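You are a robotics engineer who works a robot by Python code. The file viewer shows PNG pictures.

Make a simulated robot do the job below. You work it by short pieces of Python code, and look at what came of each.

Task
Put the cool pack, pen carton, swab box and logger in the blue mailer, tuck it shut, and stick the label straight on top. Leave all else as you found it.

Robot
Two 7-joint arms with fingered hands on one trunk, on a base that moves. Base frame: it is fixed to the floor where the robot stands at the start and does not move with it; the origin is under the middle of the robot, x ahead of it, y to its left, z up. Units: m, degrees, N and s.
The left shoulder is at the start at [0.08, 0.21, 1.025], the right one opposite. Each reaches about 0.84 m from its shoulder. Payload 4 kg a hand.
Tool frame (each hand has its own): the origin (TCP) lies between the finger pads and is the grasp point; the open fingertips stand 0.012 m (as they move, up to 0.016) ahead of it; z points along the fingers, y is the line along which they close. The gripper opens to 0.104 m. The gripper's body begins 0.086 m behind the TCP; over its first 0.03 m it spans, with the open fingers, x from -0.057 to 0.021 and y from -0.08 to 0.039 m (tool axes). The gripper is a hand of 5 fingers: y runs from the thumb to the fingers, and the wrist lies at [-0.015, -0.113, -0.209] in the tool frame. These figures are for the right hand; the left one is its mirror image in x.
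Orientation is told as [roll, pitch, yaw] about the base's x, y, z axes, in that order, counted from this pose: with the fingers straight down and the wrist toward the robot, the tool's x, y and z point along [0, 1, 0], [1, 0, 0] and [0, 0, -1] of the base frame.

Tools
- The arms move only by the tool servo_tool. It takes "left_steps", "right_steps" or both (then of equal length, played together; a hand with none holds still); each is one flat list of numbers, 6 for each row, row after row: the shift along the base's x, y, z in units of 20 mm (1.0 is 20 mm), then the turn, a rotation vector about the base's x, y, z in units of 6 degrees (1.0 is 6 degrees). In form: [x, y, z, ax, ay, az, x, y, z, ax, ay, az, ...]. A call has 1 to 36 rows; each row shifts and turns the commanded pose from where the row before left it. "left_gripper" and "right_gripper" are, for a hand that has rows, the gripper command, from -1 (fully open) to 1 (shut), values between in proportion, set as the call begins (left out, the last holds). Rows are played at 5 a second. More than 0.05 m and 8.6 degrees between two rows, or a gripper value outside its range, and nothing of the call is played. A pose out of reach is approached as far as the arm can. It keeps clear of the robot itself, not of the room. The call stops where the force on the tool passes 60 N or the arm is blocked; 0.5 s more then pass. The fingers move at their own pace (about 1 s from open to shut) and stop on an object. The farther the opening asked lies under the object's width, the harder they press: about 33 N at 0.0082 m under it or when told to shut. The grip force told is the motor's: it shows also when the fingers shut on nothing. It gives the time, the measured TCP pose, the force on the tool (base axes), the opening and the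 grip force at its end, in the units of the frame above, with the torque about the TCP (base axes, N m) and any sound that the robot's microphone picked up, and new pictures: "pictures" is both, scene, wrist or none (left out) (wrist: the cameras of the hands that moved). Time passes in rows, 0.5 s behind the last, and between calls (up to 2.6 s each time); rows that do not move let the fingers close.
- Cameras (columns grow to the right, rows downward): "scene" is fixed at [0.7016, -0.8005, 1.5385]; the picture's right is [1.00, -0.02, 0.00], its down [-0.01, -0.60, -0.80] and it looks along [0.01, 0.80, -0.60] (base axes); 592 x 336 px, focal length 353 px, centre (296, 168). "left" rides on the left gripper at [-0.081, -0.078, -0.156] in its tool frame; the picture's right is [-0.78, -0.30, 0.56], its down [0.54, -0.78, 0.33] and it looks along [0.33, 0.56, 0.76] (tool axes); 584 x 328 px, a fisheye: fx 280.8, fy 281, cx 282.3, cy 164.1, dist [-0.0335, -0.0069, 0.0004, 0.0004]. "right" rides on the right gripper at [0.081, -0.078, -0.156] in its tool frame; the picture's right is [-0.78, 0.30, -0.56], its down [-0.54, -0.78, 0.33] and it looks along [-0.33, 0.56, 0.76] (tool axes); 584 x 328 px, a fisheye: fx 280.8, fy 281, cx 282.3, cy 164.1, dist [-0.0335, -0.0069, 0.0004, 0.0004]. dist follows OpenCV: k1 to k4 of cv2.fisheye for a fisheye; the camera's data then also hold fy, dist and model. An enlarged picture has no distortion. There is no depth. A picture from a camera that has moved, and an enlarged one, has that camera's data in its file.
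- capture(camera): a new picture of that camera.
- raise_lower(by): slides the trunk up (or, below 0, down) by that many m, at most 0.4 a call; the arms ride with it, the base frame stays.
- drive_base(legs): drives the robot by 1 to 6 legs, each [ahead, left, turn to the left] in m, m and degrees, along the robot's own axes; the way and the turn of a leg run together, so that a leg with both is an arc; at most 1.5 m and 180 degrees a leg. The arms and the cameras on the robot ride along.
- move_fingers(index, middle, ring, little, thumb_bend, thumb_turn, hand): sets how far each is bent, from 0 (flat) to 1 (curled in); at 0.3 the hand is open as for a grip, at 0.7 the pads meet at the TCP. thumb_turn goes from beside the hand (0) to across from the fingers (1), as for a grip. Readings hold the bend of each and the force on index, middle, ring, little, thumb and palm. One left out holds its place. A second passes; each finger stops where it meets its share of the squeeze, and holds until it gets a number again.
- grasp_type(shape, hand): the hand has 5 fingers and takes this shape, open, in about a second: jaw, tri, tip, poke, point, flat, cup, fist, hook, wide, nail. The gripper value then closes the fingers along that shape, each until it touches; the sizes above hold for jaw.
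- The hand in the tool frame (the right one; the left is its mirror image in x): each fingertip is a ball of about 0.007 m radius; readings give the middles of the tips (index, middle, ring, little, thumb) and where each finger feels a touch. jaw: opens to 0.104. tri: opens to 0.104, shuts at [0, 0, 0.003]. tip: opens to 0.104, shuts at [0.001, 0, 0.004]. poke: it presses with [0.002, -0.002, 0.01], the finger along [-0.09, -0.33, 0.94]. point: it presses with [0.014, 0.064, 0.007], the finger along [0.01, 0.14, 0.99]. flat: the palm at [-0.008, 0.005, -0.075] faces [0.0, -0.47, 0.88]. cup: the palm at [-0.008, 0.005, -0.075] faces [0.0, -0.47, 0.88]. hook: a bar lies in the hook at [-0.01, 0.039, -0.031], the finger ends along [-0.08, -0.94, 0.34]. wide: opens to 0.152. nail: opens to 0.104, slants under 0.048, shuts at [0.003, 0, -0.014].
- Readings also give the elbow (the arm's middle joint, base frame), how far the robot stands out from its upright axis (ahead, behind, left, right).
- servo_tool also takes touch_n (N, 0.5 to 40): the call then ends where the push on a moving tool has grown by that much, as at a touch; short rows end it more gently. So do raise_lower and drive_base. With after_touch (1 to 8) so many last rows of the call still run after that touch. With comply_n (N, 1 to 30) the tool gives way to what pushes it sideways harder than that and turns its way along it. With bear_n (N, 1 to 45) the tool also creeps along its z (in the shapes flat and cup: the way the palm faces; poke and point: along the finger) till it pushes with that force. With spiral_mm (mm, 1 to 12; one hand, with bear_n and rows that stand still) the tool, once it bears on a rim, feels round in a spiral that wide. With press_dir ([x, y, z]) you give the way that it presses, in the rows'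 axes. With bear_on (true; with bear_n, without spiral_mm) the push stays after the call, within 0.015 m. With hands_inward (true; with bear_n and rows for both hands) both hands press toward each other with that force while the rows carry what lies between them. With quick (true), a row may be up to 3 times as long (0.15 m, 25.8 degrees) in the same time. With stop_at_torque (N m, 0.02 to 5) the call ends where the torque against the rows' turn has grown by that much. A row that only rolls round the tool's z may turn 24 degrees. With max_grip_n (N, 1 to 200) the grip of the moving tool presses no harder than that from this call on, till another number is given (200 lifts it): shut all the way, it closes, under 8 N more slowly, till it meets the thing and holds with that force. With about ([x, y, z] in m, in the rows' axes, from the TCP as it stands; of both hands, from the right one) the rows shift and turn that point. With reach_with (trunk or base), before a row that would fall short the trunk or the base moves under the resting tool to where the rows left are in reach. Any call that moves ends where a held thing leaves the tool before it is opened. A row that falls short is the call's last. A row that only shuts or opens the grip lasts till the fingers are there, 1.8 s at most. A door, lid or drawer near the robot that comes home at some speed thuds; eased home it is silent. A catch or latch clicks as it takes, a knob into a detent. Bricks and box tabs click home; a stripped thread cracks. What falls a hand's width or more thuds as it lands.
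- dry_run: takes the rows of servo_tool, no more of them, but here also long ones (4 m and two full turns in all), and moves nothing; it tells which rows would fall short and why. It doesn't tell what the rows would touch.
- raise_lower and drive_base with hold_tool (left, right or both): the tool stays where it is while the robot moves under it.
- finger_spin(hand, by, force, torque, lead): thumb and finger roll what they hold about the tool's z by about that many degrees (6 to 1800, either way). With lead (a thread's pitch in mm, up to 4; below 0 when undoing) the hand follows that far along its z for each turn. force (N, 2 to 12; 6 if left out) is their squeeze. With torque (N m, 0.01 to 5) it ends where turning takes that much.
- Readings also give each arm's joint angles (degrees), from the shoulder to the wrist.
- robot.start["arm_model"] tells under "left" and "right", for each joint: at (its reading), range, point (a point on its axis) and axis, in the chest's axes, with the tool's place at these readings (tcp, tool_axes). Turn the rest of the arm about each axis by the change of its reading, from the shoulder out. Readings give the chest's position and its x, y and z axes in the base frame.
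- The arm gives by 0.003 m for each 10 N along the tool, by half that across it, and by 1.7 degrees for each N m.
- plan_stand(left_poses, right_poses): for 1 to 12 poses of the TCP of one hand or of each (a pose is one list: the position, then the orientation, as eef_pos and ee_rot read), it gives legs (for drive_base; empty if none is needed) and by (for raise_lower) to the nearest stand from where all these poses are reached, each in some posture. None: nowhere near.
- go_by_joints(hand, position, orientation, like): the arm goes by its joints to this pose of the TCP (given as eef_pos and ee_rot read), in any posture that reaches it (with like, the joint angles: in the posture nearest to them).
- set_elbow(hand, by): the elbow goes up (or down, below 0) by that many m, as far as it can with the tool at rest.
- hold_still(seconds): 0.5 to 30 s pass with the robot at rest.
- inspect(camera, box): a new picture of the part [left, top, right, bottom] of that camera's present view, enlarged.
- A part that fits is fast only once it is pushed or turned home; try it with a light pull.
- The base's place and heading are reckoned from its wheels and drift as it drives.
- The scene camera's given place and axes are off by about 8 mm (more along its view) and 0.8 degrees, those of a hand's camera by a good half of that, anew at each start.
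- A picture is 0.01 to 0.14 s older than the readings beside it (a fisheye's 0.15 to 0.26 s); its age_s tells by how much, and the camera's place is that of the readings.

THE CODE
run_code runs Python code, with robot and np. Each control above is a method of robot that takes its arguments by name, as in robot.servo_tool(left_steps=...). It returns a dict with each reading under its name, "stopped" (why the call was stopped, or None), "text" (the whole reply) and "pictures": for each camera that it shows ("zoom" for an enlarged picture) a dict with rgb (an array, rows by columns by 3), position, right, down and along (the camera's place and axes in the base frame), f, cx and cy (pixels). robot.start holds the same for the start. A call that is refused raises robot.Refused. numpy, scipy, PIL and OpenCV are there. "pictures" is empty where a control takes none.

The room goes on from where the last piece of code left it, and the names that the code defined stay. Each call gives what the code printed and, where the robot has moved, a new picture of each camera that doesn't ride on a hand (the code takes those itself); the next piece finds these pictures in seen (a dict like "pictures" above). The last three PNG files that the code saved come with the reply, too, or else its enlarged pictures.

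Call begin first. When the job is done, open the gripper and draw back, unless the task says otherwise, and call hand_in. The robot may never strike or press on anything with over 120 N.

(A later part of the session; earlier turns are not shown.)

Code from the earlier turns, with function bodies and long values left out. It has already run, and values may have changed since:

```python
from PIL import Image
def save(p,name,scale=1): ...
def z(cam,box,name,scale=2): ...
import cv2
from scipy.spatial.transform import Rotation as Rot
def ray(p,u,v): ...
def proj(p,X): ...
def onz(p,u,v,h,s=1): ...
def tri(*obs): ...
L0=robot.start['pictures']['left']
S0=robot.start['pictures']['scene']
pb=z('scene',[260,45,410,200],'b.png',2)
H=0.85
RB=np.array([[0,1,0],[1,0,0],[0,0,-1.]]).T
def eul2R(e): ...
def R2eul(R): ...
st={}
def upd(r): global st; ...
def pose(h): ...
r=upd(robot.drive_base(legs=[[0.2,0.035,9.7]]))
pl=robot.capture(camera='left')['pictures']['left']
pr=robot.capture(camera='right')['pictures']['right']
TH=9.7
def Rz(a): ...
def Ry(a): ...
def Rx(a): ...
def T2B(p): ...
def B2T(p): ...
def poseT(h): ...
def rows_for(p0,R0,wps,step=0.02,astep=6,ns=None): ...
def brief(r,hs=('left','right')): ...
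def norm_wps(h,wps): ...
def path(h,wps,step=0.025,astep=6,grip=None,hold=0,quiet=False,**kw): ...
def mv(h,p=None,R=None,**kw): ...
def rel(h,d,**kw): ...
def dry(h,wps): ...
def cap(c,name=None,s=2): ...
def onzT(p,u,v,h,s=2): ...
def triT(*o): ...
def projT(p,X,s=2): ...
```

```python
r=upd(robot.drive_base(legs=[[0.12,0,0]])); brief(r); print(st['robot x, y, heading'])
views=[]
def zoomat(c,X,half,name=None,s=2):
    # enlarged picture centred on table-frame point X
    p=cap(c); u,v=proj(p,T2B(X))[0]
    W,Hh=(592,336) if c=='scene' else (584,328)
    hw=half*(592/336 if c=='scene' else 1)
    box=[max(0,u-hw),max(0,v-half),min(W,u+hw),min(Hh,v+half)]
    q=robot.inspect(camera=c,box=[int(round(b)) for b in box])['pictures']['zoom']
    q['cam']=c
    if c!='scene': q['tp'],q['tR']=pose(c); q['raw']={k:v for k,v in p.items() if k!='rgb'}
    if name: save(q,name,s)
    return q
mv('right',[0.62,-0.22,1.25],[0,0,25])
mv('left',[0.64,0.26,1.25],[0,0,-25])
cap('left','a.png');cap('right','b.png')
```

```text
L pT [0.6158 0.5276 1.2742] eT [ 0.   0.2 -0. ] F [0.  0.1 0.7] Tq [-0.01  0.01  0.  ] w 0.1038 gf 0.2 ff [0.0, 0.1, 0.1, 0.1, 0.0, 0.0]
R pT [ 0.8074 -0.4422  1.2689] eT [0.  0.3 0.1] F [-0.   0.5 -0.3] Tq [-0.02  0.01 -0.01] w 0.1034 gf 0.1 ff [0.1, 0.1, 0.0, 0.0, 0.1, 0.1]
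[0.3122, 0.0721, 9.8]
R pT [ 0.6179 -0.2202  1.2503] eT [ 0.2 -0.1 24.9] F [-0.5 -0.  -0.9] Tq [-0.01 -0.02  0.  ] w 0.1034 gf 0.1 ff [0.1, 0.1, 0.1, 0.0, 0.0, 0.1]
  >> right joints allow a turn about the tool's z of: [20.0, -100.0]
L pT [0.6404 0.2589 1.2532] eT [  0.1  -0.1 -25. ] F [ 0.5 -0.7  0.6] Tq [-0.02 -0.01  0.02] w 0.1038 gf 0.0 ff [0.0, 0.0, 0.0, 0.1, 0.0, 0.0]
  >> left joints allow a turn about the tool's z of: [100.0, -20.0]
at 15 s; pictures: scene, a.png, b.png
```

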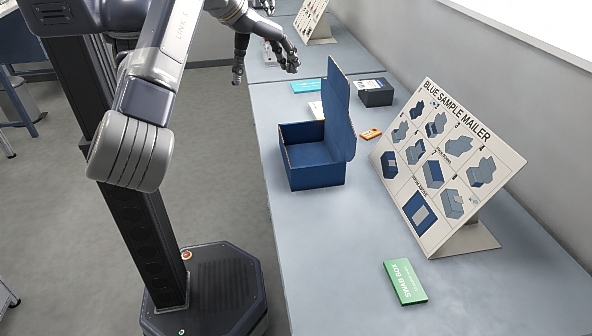

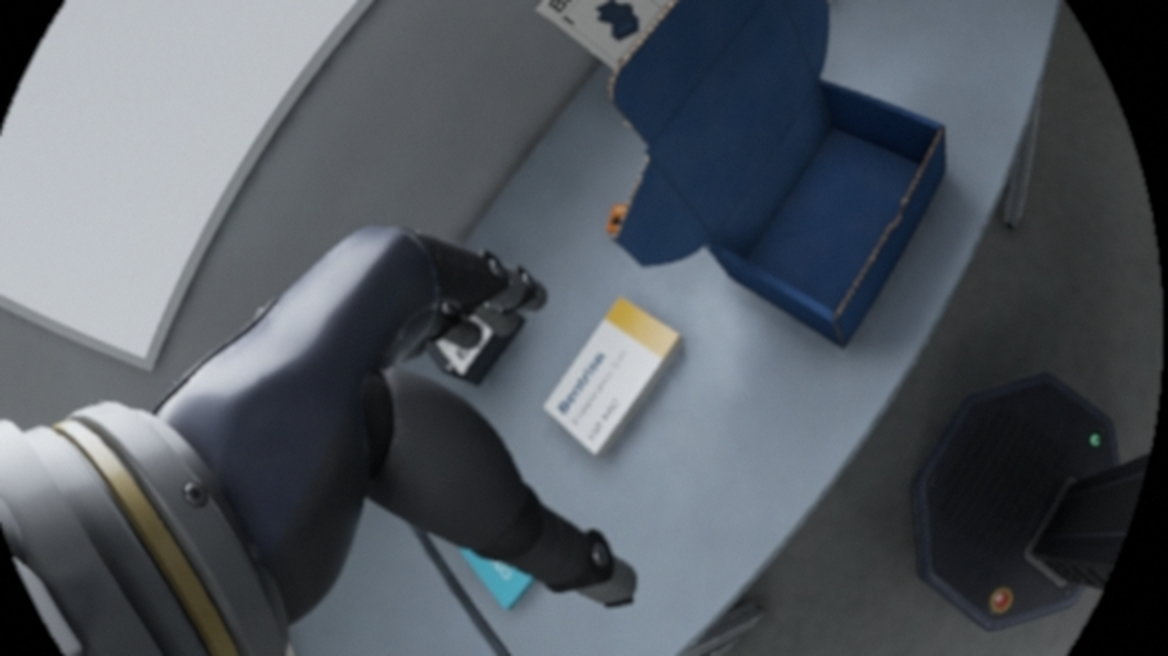

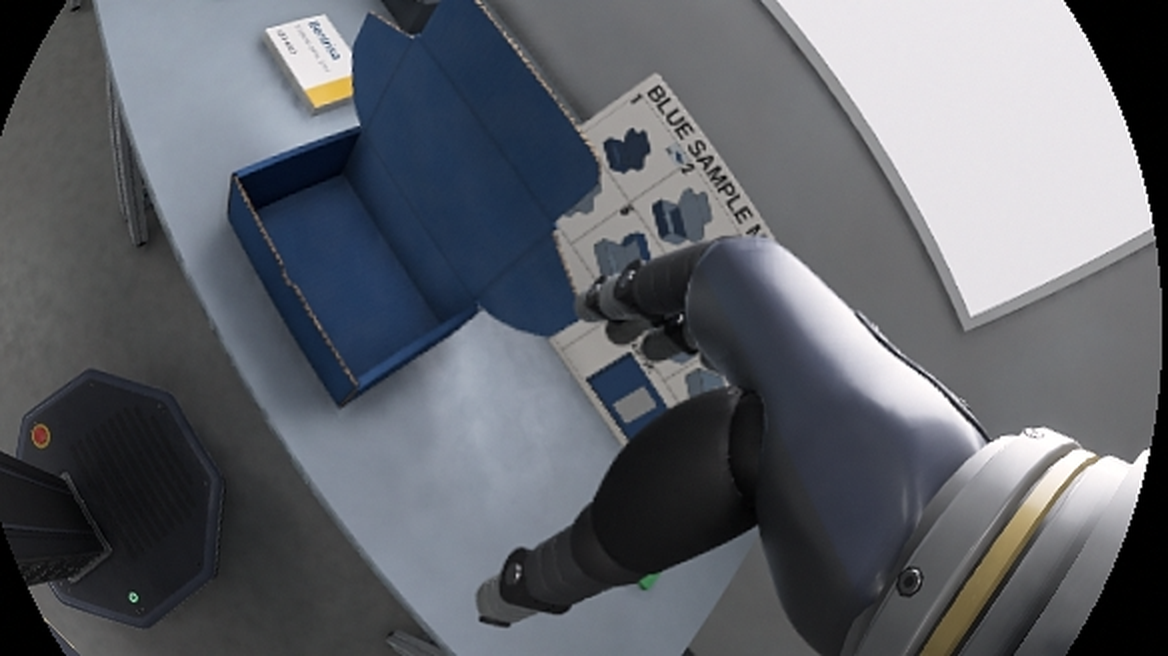

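```python
qL1=zoomat('left',[0.8,0.02,0.98],95,'a.png')
qR1=zoomat('right',[0.8,0.0,1.0],105,'b.png')
qS1=zoomat('scene',[0.8,0.0,1.0],75,'c.png')
```

```text
at 15 s; pictures: a.png, b.png, c.png
```

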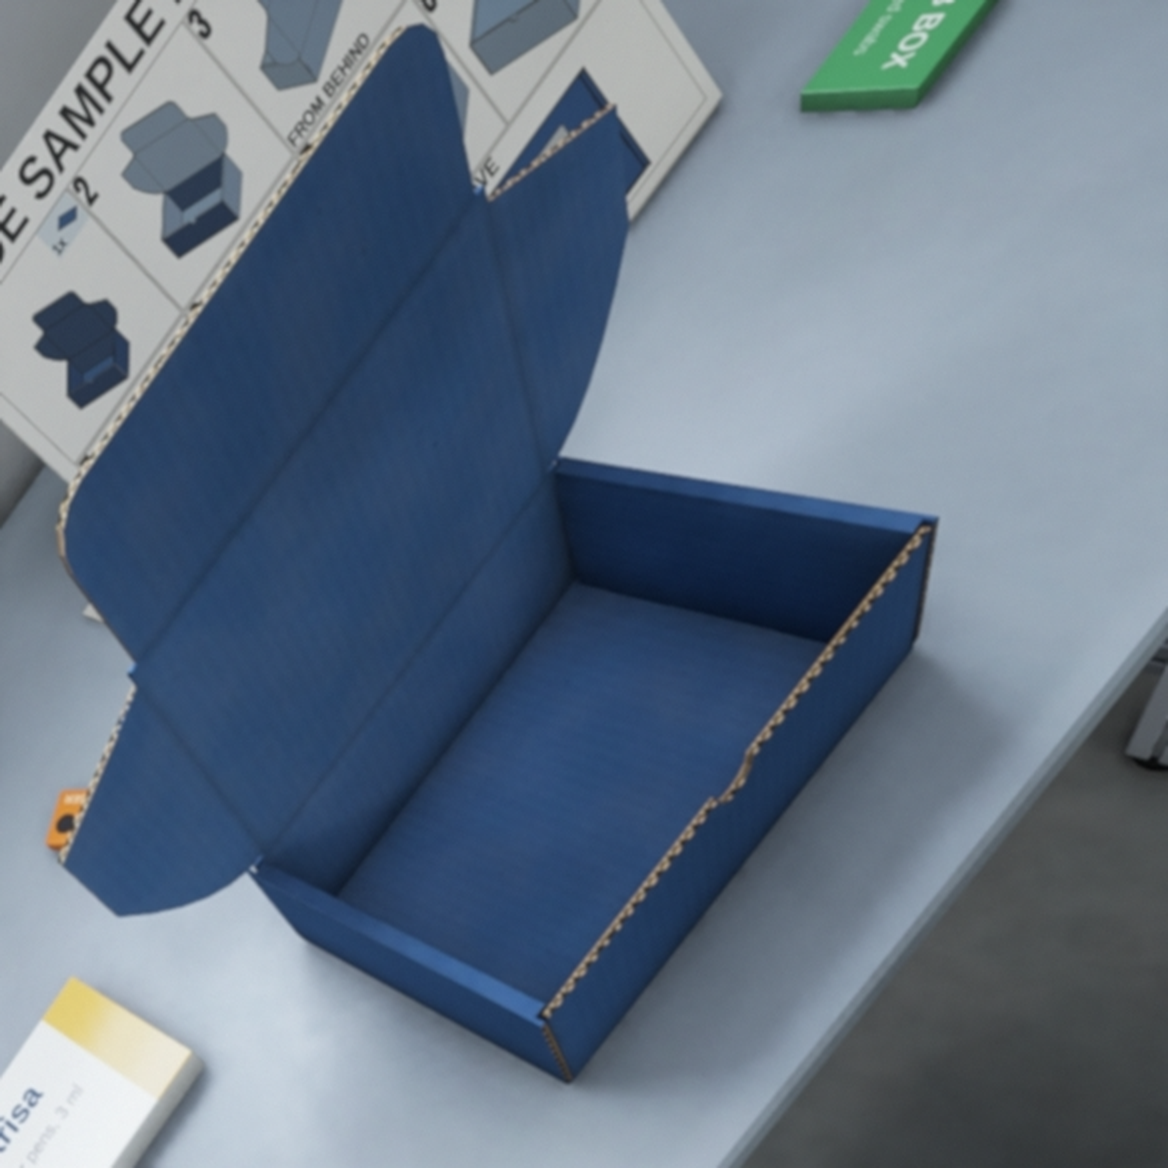

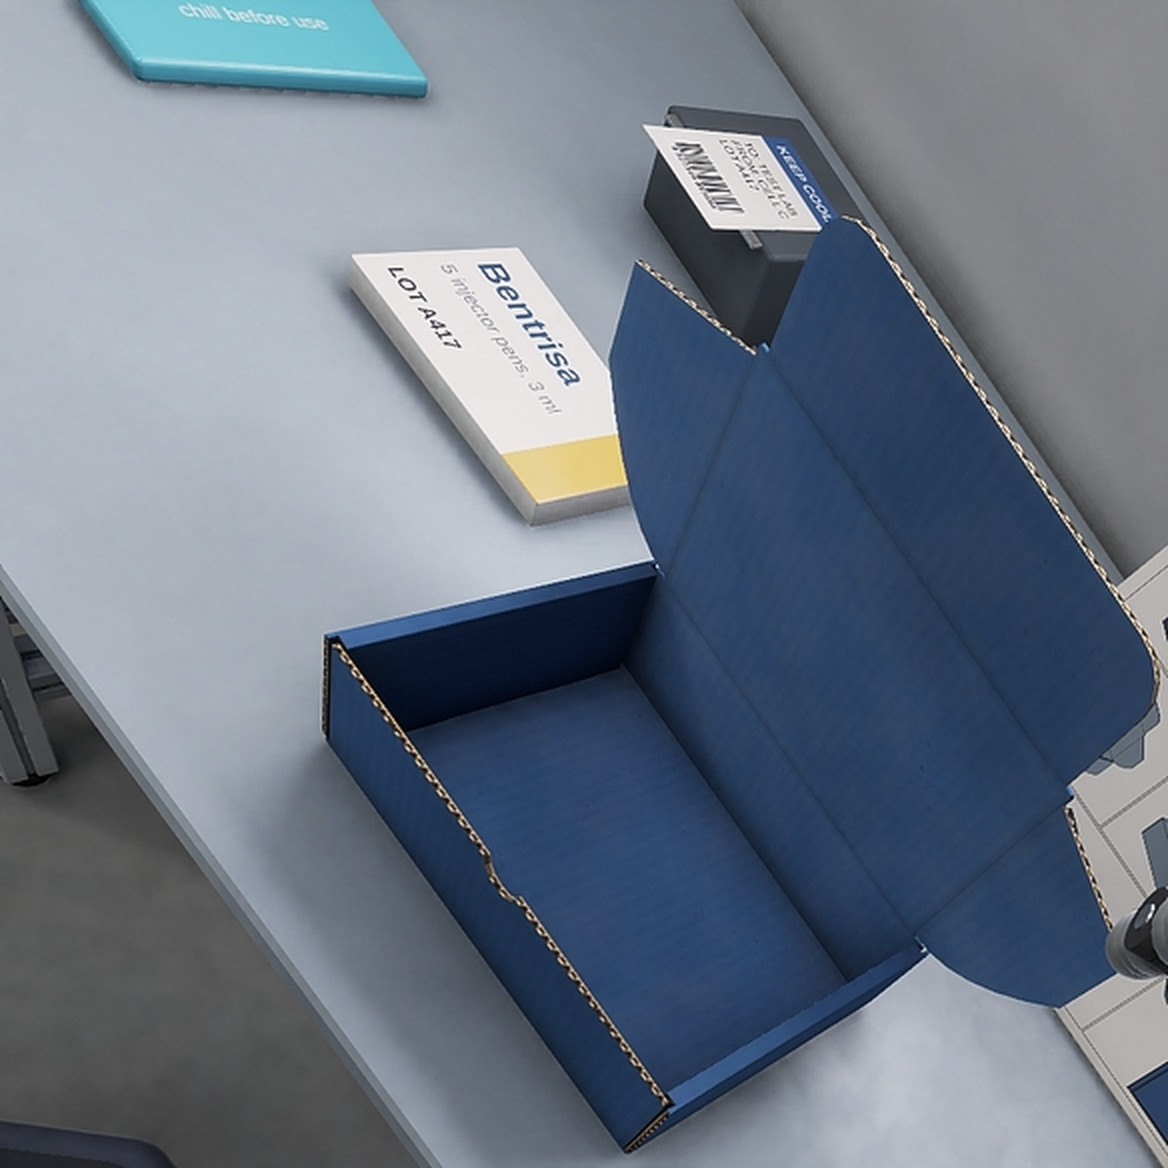

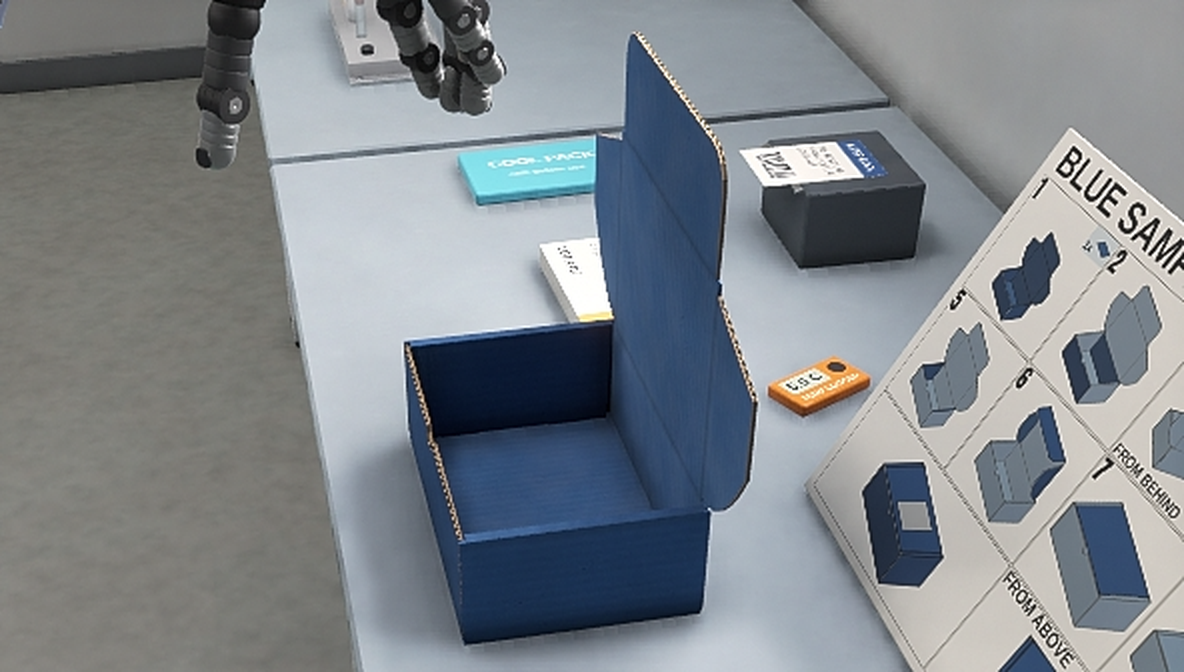

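```python
boxobs={
'FLtop':[(541,1019),(326,634),(405,342)],
'FRtop':[(937,519),(672,1108),(461,543)],
'FLbot':[(570,1081),(324,735),None],
'FRbot':[(917,640),(627,1153),(466,643)],
'BLtop':[(251,871),(655,562),(611,320)],
'BRtop':[(560,458),(924,951),(709,511)],
'lidTL':[(132,668),(767,345),None],
'lidTR':[(478,188),(1071,790),(720,287)],
'earLtip':[(62,862),(638,261),(597,135)],
'earLtip2':[(120,916),(610,358),None],
'earRtip2':[(628,225),(1061,1008),(750,478)],
'earRtip':[(613,106),None,(756,397)],
'penNR':[(193,1056),(535,503),None],
}
for k,v in boxobs.items():
    o=[(q,*uv,2) for q,uv in zip([qL1,qR1,qS1],v) if uv]
    o2=[x for x in o if x[0] is not qS1]
    print(k,*(triT(*o2) if len(o2)>1 else ''),'| all',*triT(*o))
cal={'left':[],'right':[]}
def calshot(c):
    q=robot.inspect(camera=c,box=([200,0,440,200] if c=='left' else [130,0,370,200]))['pictures']['zoom']
    q['cam']=c;q['tp'],q['tR']=pose(c);cal[c].append(q);return q
```

```text
FLtop [0.6898 0.1052 0.9282] [0.0021 0.0021] | all [0.6861 0.1049 0.9412] [0.0035 0.007  0.0048]
FRtop [ 0.6865 -0.1447  0.9233] [0.0014 0.0014] | all [ 0.6834 -0.1395  0.9377] [0.0043 0.007  0.0052]
FLbot [0.6897 0.1052 0.8444] [0.0019 0.0019] | all [0.6897 0.1052 0.8444] [0.0019 0.0019]
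FRbot [ 0.6856 -0.1456  0.8419] [0.0029 0.0029] | all [ 0.6839 -0.1408  0.8568] [0.0037 0.0078 0.006 ]
BLtop [0.8531 0.1025 0.9226] [0.0007 0.0007] | all [0.8422 0.1021 0.9423] [0.0049 0.0097 0.0073]
BRtop [ 0.8479 -0.1479  0.9214] [0.0021 0.0021] | all [ 0.8405 -0.1415  0.9391] [0.0049 0.0095 0.0087]
lidTL [0.852  0.0891 1.0816] [0.0001 0.0001] | all [0.852  0.0891 1.0816] [0.0001 0.0001]
lidTR [ 0.8495 -0.1349  1.0797] [0.001 0.001] | all [ 0.8406 -0.1292  1.0923] [0.0051 0.008  0.0072]
earLtip [0.8526 0.1651 1.0471] [0.0003 0.0003] | all [0.8418 0.163  1.0626] [0.0045 0.0095 0.0081]
earLtip2 [0.8518 0.1653 0.9927] [0.0001 0.0001] | all [0.8518 0.1653 0.9927] [0.0001 0.0001]
earRtip2 [ 0.8489 -0.2136  0.9872] [0.0016 0.0016] | all [ 0.8396 -0.204   1.0062] [0.0062 0.0103 0.01  ]
earRtip | all [ 0.8408 -0.1941  1.0619] [0.005 0.005]
penNR [0.8567 0.1943 0.8545] [0.0004 0.0004] | all [0.8567 0.1943 0.8545] [0.0004 0.0004]
at 15 s; pictures: none, as the robot has not moved
```

```python
def calshot(c,X,half=75):
    q=zoomat(c,X,half); cal[c].append(q); return q
Xb=[1.04,-0.25,0.96]
for p,e in [([0.62,-0.22,1.25],[0,0,25]),([0.66,-0.36,1.2],[0,0,0]),([0.70,-0.42,1.12],[0,-15,0]),([0.68,-0.48,1.2],[0,0,35]),([0.76,-0.52,1.25],[10,0,10]),([0.66,-0.36,1.27],[-15,-10,-15]),([0.66,-0.38,1.08],[10,-25,15]),([0.62,-0.3,1.25],[0,0,0])]:
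    mv('right',p,e,step=0.035,astep=8,hold=2); calshot('right',Xb)
Xp=[0.95,0.33,0.87]
for p,e in [([0.66,0.36,1.25],[0,0,-15]),([0.72,0.42,1.1],[0,0,0]),([0.76,0.48,1.03],[0,-15,0]),([0.72,0.56,1.1],[0,0,-35]),([0.86,0.54,1.15],[-10,10,-10]),([0.76,0.42,1.2],[15,-10,15]),([0.72,0.46,1.0],[-10,-25,-15]),([0.8,0.46,1.1],[0,0,0])]:
    mv('left',p,e,step=0.035,astep=8,hold=2); calshot('left',Xp)
def sheet(qs,name,n=4,sz=390):
    im=Image.new('RGB',(n*sz,((len(qs)+n-1)//n)*sz))
    for i,q in enumerate(qs): im.paste(Image.fromarray(q['rgb']).resize((sz,sz)),((i%n)*sz,(i//n)*sz))
    im.save(name)
sheet(cal['right'],'a.png');sheet(cal['left'],'b.png')
```

```text
R pT [ 0.6205 -0.2209  1.2497] eT [ 0.2 -0.1 24.8] F [-0.8 -0.3  1.1] Tq [-0.01 -0.02  0.02] w 0.1034 gf 0.0 ff [0.0, 0.1, 0.0, 0.1, 0.1, 0.1]
  >> right joints allow a turn about the tool's z of: [20.0, -110.0]
R pT [ 0.6602 -0.3615  1.2006] eT [-0.2  0.1  0.4] F [-0.2  0.3 -1. ] Tq [0.02 0.01 0.01] w 0.1034 gf 0.1 ff [0.0, 0.0, 0.1, 0.0, 0.0, 0.0]
  >> right joints allow a turn about the tool's z of: [60.0, -110.0]
R pT [ 0.7018 -0.4167  1.1195] eT [  0.1 -15.2   0.1] F [ 0.4 -0.1  0.2] Tq [-0.03 -0.01  0.01] w 0.1034 gf 0.1 ff [0.1, 0.0, 0.1, 0.1, 0.0, 0.1]
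  >> right joints allow a turn about the tool's z of: [70.0, -180.0]
R pT [ 0.678  -0.4797  1.201 ] eT [-0.3  0.  34.9] F [ 0.4  0.3 -0.5] Tq [ 0.03 -0.01  0.03] w 0.1034 gf 0.0 ff [0.1, 0.0, 0.0, 0.0, 0.0, 0.0]
  >> right joints allow a turn about the tool's z of: [120.0, -50.0]
R pT [ 0.7618 -0.5204  1.2497] eT [10.   0.2 10. ] F [ 0.3 -0.2 -1. ] Tq [0.01 0.02 0.04] w 0.1034 gf 0.1 ff [0.0, 0.0, 0.0, 0.0, 0.0, 0.1]
  >> right joints allow a turn about the tool's z of: [80.0, -40.0]
R pT [ 0.6591 -0.3619  1.2696] eT [-15.1 -10.  -15. ] F [ 0.5 -0.6 -0.7] Tq [ 0.02 -0.02  0.02] w 0.1034 gf 0.0 ff [0.1, 0.1, 0.0, 0.0, 0.1, 0.0]
  >> right joints allow a turn about the tool's z of: [10.0, -110.0]
R pT [ 0.6598 -0.3794  1.0792] eT [ 10.1 -25.3  14.6] F [-0.   1.1  0.3] Tq [-0.03 -0.05  0.03] w 0.1034 gf 0.0 ff [0.0, 0.0, 0.0, 0.0, 0.1, 0.0]
  >> right joints allow a turn about the tool's z of: [90.0, -160.0]
R pT [ 0.6189 -0.302   1.2514] eT [0.3 0.4 0.4] F [-0.3 -0.6 -0.4] Tq [-0.02 -0.02 -0.01] w 0.1034 gf 0.2 ff [0.1, 0.0, 0.0, 0.0, 0.0, 0.1]
  >> right joints allow a turn about the tool's z of: [20.0, -110.0]
L pT [0.6592 0.3622 1.2496] eT [  0.1   0.2 -14.9] F [0.4 0.3 0.4] Tq [-0.01  0.01 -0.01] w 0.1038 gf 0.0 ff [0.0, 0.0, 0.0, 0.0, 0.0, 0.0]
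  >> left joints allow a turn about the tool's z of: [90.0, -40.0]
L pT [0.7178 0.4172 1.1009] eT [ 0.1  0.  -0.1] F [0.4 0.4 0.7] Tq [ 0.03 -0.02  0.  ] w 0.1038 gf 0.1 ff [0.0, 0.1, 0.0, 0.0, 0.0, 0.0]
  >> left joints allow a turn about the tool's z of: [140.0, -100.0]
L pT [0.7612 0.479  1.0274] eT [ -0.1 -14.9   0.1] F [-0.1  0.3 -0.1] Tq [0.02 0.03 0.01] w 0.1038 gf 0.0 ff [0.1, 0.0, 0.0, 0.0, 0.0, 0.0]
  >> left joints allow a turn about the tool's z of: [170.0, -90.0]
L pT [0.7199 0.5613 1.1009] eT [ -0.2  -0.4 -35.1] F [-0.3  0.1  0. ] Tq [ 0.01 -0.02 -0.01] w 0.1038 gf 0.1 ff [0.0, 0.0, 0.0, 0.1, 0.0, 0.0]
  >> left joints allow a turn about the tool's z of: [60.0, -170.0]
L pT [0.8595 0.54   1.1496] eT [-10.1  10.2  -9.9] F [0.7 1.1 0.8] Tq [-0.04  0.04  0.  ] w 0.1038 gf 0.0 ff [0.1, 0.0, 0.0, 0.1, 0.0, 0.1]
  >> left joints allow a turn about the tool's z of: [20.0, -120.0]
L pT [0.7617 0.4199 1.2011] eT [15.2 -9.9 14.8] F [ 0.2 -0.2 -0.2] Tq [0.   0.   0.02] w 0.1038 gf 0.0 ff [0.0, 0.0, 0.0, 0.1, 0.1, 0.0]
  >> left joints allow a turn about the tool's z of: [120.0, -40.0]
L pT [0.7197 0.461  0.9993] eT [-10.2 -24.8 -14.6] F [ 0.1  0.2 -0.1] Tq [ 0.03  0.   -0.03] w 0.1038 gf 0.0 ff [0.0, 0.0, 0.0, 0.1, 0.1, 0.0]
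  >> left joints allow a turn about the tool's z of: [140.0, -120.0]
L pT [0.8007 0.4601 1.1001] eT [ 0.1 -0.1 -0.1] F [0.4 0.1 0.2] Tq [0.01 0.01 0.  ] w 0.1038 gf 0.0 ff [0.0, 0.0, 0.0, 0.1, 0.1, 0.0]
  >> left joints allow a turn about the tool's z of: [110.0, -120.0]
at 42 s; pictures: scene, a.png, b.png
```

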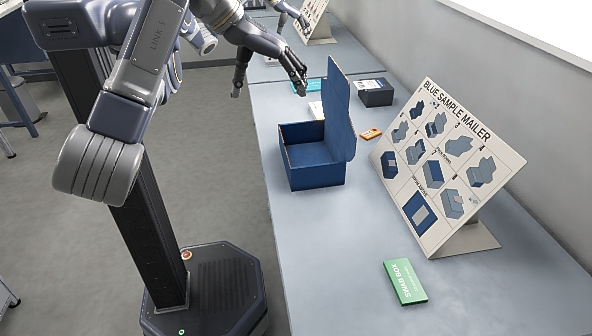

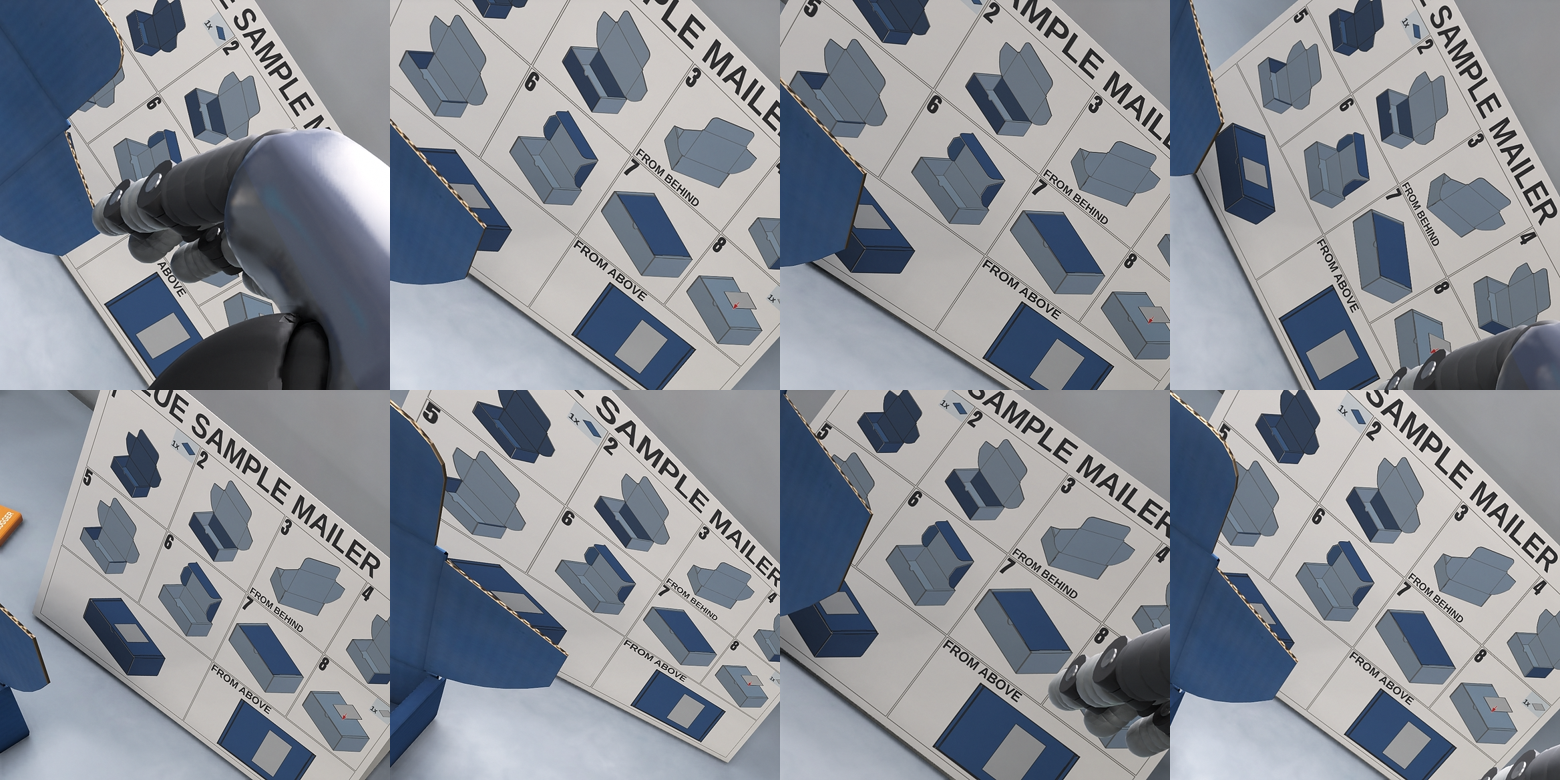

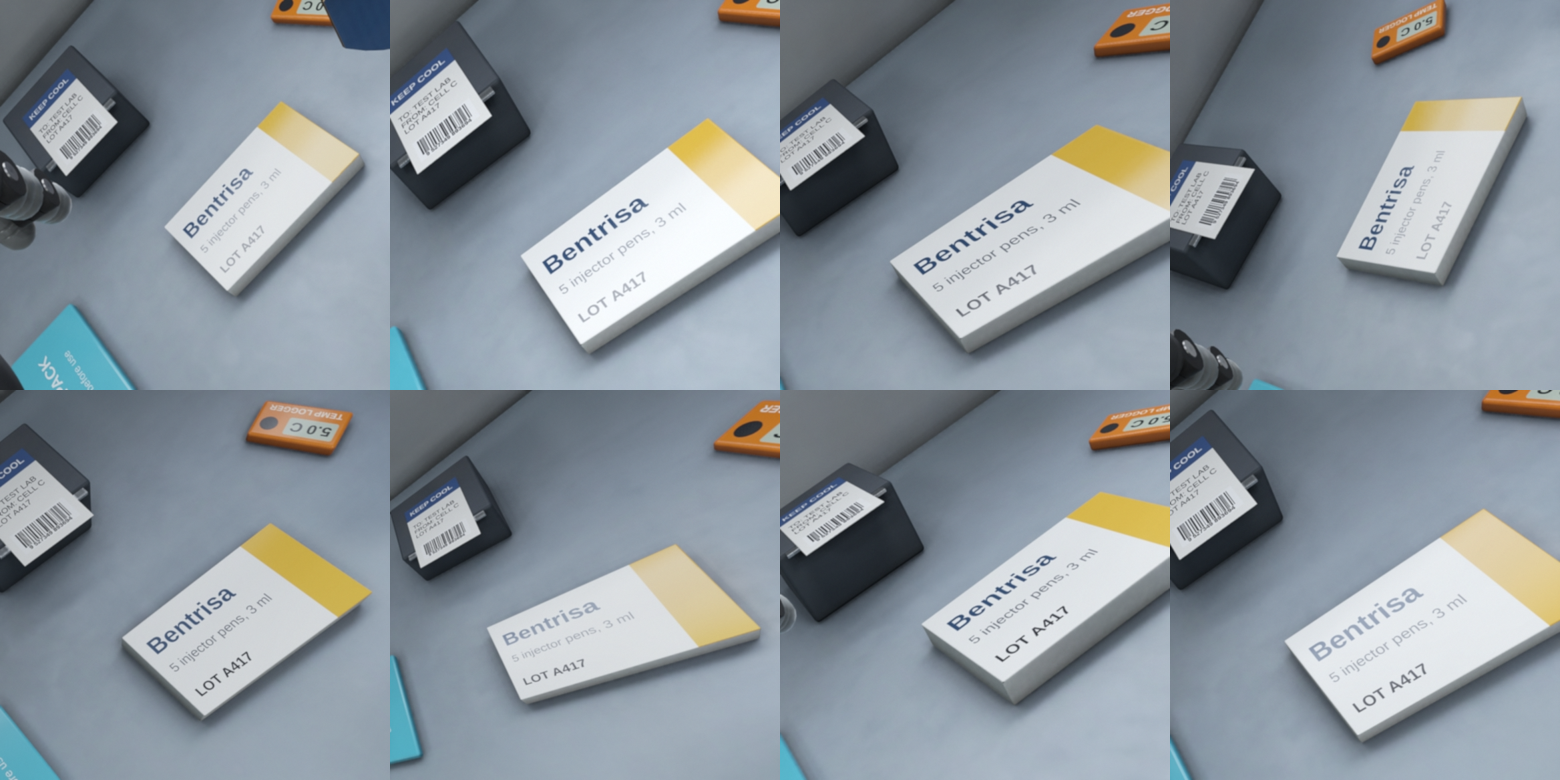

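```python
from scipy.optimize import least_squares
from scipy.sparse import lil_matrix
for q,c in [(qL1,'left'),(qR1,'right')]: pass
allv=cal['left']+cal['right']+[qL1,qR1]
sift=cv2.SIFT_create(nfeatures=1500,contrastThreshold=0.015)
fe=[]
for q in allv:
    g=cv2.cvtColor(cv2.resize(q['rgb'],None,fx=2,fy=2,interpolation=cv2.INTER_CUBIC),cv2.COLOR_RGB2GRAY)
    k,d=sift.detectAndCompute(g,None); fe.append((np.array([(np.array(x.pt)+.5)/2-.5 for x in k]),d))
par={}
def find(a):
    while par.setdefault(a,a)!=a: a=par[a]
    return a
bf=cv2.BFMatcher()
for i in range(len(allv)):
    for j in range(i+1,len(allv)):
        m=[a for a,b in bf.knnMatch(fe[i][1],fe[j][1],k=2) if a.distance<0.7*b.distance]
        good=[]
        for a in m:
            X,e=tri((allv[i],*fe[i][0][a.queryIdx]),(allv[j],*fe[j][0][a.trainIdx]))
            if e.max()<0.005 and 0.8<X[2]<1.25 and 0.6<X[0]<1.3: good.append(a)
        if len(good)>=12:
            A=np.array([fe[i][0][a.queryIdx] for a in good]);B=np.array([fe[j][0][a.trainIdx] for a in good])
            F,mask=cv2.findFundamentalMat(A,B,cv2.FM_RANSAC,0.8,0.999)
            if mask is None: continue
            for a,mm in zip(good,mask.ravel()):
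                if mm: par[find((i,a.queryIdx))]=find((j,a.trainIdx))
tr={}
for a in list(par): tr.setdefault(find(a),[]).append(a)
tracks=[[(i,*fe[i][0][k]) for i,k in t] for t in tr.values() if len(t)>=3 and len({i for i,k in t})==len(t)]
tracks=[t for t in tracks if tri(*[(allv[i],u,v) for i,u,v in t])[1].max()<0.008]
tl=[t for t in tracks if t[0][0]<8]; trr=[t for t in tracks if t[0][0]>=8]
trr.sort(key=lambda t:-len(t)); tl.sort(key=lambda t:-len(t))
tracks=tl[:120]+trr[:120]
qS1['cam']='scene';allv2=allv+[qS1]
for k,v in boxobs.items():
    tracks.append([(i,(uv[0]+.5)/2-.5,(uv[1]+.5)/2-.5) for i,uv in zip([16,17,18],v) if uv])
print(len(tl),len(trr),np.bincount([o[0] for t in tracks for o in t]))
CI={'left':0,'right':1,'scene':2}
def camcorr(q,c6,v6=np.zeros(6)):
    Rt=q.get('tR',np.eye(3)); Rc=np.stack([q['right'],q['down'],q['along']],1)
    dR=Rot.from_rotvec(Rt@c6[3:]+v6[3:]).as_matrix()
    return np.array(q['position'])+Rt@c6[:3]+v6[:3],dR@Rc
def BA(allv2,tracks):
    nv=len(allv2);X0=np.array([tri(*[(allv2[i],u,v) for i,u,v in t])[0] for t in tracks])
    O=np.array([(ti,i,u,v) for ti,t in enumerate(tracks) for i,u,v in t]);ti=O[:,0].astype(int);vi=O[:,1].astype(int)
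    f=np.array([q['f'] for q in allv2]);cx=np.array([q['cx'] for q in allv2]);cy=np.array([q['cy'] for q in allv2])
    sc=np.array([.003]*3+[.005]*3+[.003]*3+[.005]*3+[.015]*3+[.015]*3);sv=np.tile([.0007]*3+[.002]*3,nv)
    def res(x):
        c=x[:18].reshape(3,6);v=x[18:18+6*nv].reshape(nv,6);X=x[18+6*nv:].reshape(-1,3)
        PR=[camcorr(q,c[CI[q['cam']]],v[i]) for i,q in enumerate(allv2)]
        P=np.array([a for a,b in PR]);R=np.array([b for a,b in PR])
        Y=np.einsum('nij,ni->nj',R[vi],X[ti]-P[vi])
        e=np.stack([cx[vi]+f[vi]*Y[:,0]/Y[:,2]-O[:,2],cy[vi]+f[vi]*Y[:,1]/Y[:,2]-O[:,3]],1)/0.6
        e=e/np.sqrt(np.sqrt(1+(e**2).sum(1,keepdims=True)/4))
        return np.r_[e.ravel(),x[:18]/sc,x[18:18+6*nv]/sv]
    x=np.r_[np.zeros(18+6*nv),X0.ravel()]
    for it in range(12):
        r0=res(x);J=np.zeros((len(r0),len(x)));n0=18+6*nv
        for k in range(n0):
            d=x.copy();d[k]+=1e-6;J[:,k]=(res(d)-r0)/1e-6
        for a in range(3):
            d=x.copy();d[n0+a::3]+=1e-6;dd=(res(d)-r0)/1e-6
            rows=np.arange(2*len(O));J[rows,n0+3*np.repeat(ti,2)+a]=dd[:2*len(O)]
        Hs=J.T@J;x=x-np.linalg.solve(Hs,J.T@r0)*(1 if it<6 else .6)
    r0=res(x);print('rms',np.sqrt(np.mean(r0[:2*len(O)]**2))*.6,'sd',np.sqrt(np.diag(np.linalg.inv(Hs))[:18]).reshape(3,6))
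    return x[:18].reshape(3,6),x[18:18+6*nv].reshape(nv,6),x[18+6*nv:].reshape(-1,3)
CC,VV,XX=BA(allv2,tracks);print(CC);print(VV.std(0))
for k,X in zip(boxobs,XX[-len(boxobs):]): print(k,B2T(X))
```

```text
598 612 [113 117 102  93 105 109  87 117  57 101 112 106 103  91 108 113  25  13   9]
rms 0.20162562331523312 sd [[0.0011 0.0012 0.0013 0.0018 0.002  0.0021]
 [0.001  0.0013 0.0013 0.0019 0.002  0.0021]
 [0.005  0.0044 0.0047 0.0047 0.0054 0.0041]]
[[-0.0048 -0.0052 -0.0016  0.0004 -0.0024 -0.0019]
 [ 0.0016 -0.0007  0.0023 -0.0035  0.0012 -0.0134]
 [-0.0061  0.0035 -0.0092 -0.0052  0.0183 -0.0145]]
[0.0005 0.0003 0.0005 0.0014 0.0013 0.001 ]
FLtop [0.6831 0.1036 0.9347]
FRtop [ 0.6795 -0.1421  0.9335]
FLbot [0.6826 0.1036 0.8527]
FRbot [ 0.6797 -0.1433  0.8529]
BLtop [0.8415 0.1019 0.9328]
BRtop [ 0.8376 -0.1437  0.9331]
lidTL [0.8414 0.0888 1.0877]
lidTR [ 0.8387 -0.1311  1.0876]
earLtip [0.8419 0.1637 1.0534]
earLtip2 [0.841  0.1638 1.0001]
earRtip2 [ 0.837  -0.2062  1.0003]
earRtip [ 0.8364 -0.2041  1.0549]
penNR [0.8455 0.1923 0.8647]
at 42 s; pictures: none, as the robot has not moved
```

```python
TH=8.86
def fix(q,c):
    q['cam']=c
    if c!='scene': q['tp'],q['tR']=pose(c)
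    P,R=camcorr(q,CC[CI[c]]); q['position']=P;q['right'],q['down'],q['along']=R.T
    return q
def cap(c,name=None,s=2):
    r=robot.capture(camera=c); p=fix(r['pictures'][c],c)
    if name: save(p,name,s)
    return p
def zoomat(c,X,half,name=None,s=2):
    p=cap(c); u,v=proj(p,T2B(X))[0]
    W,Hh=(592,336) if c=='scene' else (584,328)
    hw=half*(592/336 if c=='scene' else 1)
    u=min(max(u,hw),W-hw); v=min(max(v,half),Hh-half)
    box=[max(0,u-hw),max(0,v-half),min(W,u+hw),min(Hh,v+half)]
    q=fix(robot.inspect(camera=c,box=[int(round(b)) for b in box])['pictures']['zoom'],c)
    if name: save(q,name,s)
    return q
for i,q in enumerate(allv2):
    P,R=camcorr(q,CC[CI[q['cam']]],VV[i]); q['position']=P;q['right'],q['down'],q['along']=R.T
BOX={k:B2T(X) for k,X in zip(boxobs,XX[-len(boxobs):])}
for k in BOX: print(k,BOX[k])
def ortho(q,x0,x1,y0,y1,h,name=None,res=0.0004,grid=0.02):
    # top view at height h: up = +x (table frame), left = +y
    xs=np.arange(x1,x0,-res);ys=np.arange(y1,y0,-res)
    Xg,Yg=np.meshgrid(xs,ys,indexing='ij');P=np.stack([Xg.ravel(),Yg.ravel(),np.full(Xg.size,h)],1)
    uv=projT(q,P,1).astype(np.float32).reshape(*Xg.shape,2)
    im=cv2.remap(q['rgb'],uv[...,0],uv[...,1],cv2.INTER_CUBIC)
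    if grid:
        ov=im.copy()
        for x in np.arange(np.ceil(x0/grid)*grid,x1,grid):
            r=int(round((x1-x)/res));cv2.line(ov,(0,r),(im.shape[1],r),(255,0,0),1)
        for y in np.arange(np.ceil(y0/grid)*grid,y1,grid):
            c=int(round((y1-y)/res));cv2.line(ov,(c,0),(c,im.shape[0]),(255,0,0),1)
        im=cv2.addWeighted(ov,.35,im,.65,0)
        for x in np.arange(np.ceil(x0/grid)*grid,x1,grid): cv2.putText(im,'%.2f'%x,(2,int(round((x1-x)/res))-2),0,.4,(255,255,0),1)
        for y in np.arange(np.ceil(y0/grid)*grid,y1,grid): cv2.putText(im,'%.2f'%y,(int(round((y1-y)/res))-14,12),0,.4,(255,255,0),1)
    if name: Image.fromarray(im).save(name)
    return im
save(cal['left'][4],'a.png',2);save(cal['left'][3],'b.png',2)
mv('left',[0.83,0.62,1.08],[0,0,0],hold=2)
qc=zoomat('left',[0.87,0.54,0.86],75,'c.png')
```

```text
FLtop [0.6815 0.1136 0.9347]
FRtop [ 0.6815 -0.1321  0.9335]
FLbot [0.681  0.1136 0.8527]
FRbot [ 0.6817 -0.1333  0.8529]
BLtop [0.8399 0.1142 0.9328]
BRtop [ 0.8396 -0.1314  0.9331]
lidTL [0.8401 0.1011 1.0877]
lidTR [ 0.8405 -0.1188  1.0876]
earLtip [0.8394 0.176  1.0534]
earLtip2 [0.8385 0.1761 1.0001]
earRtip2 [ 0.84   -0.1939  1.0003]
earRtip [ 0.8393 -0.1918  1.0549]
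penNR [0.8426 0.2046 0.8647]
L pT [0.828  0.6211 1.0788] eT [-0.1  0.   0.1] F [-0.3  0.5 -0.4] Tq [ 0.02 -0.01  0.02] w 0.1038 gf 0.1 ff [0.1, 0.0, 0.1, 0.0, 0.0, 0.1]
  >> left joints allow a turn about the tool's z of: [40.0, -140.0]
at 44 s; pictures: scene, a.png, b.png, c.png
```

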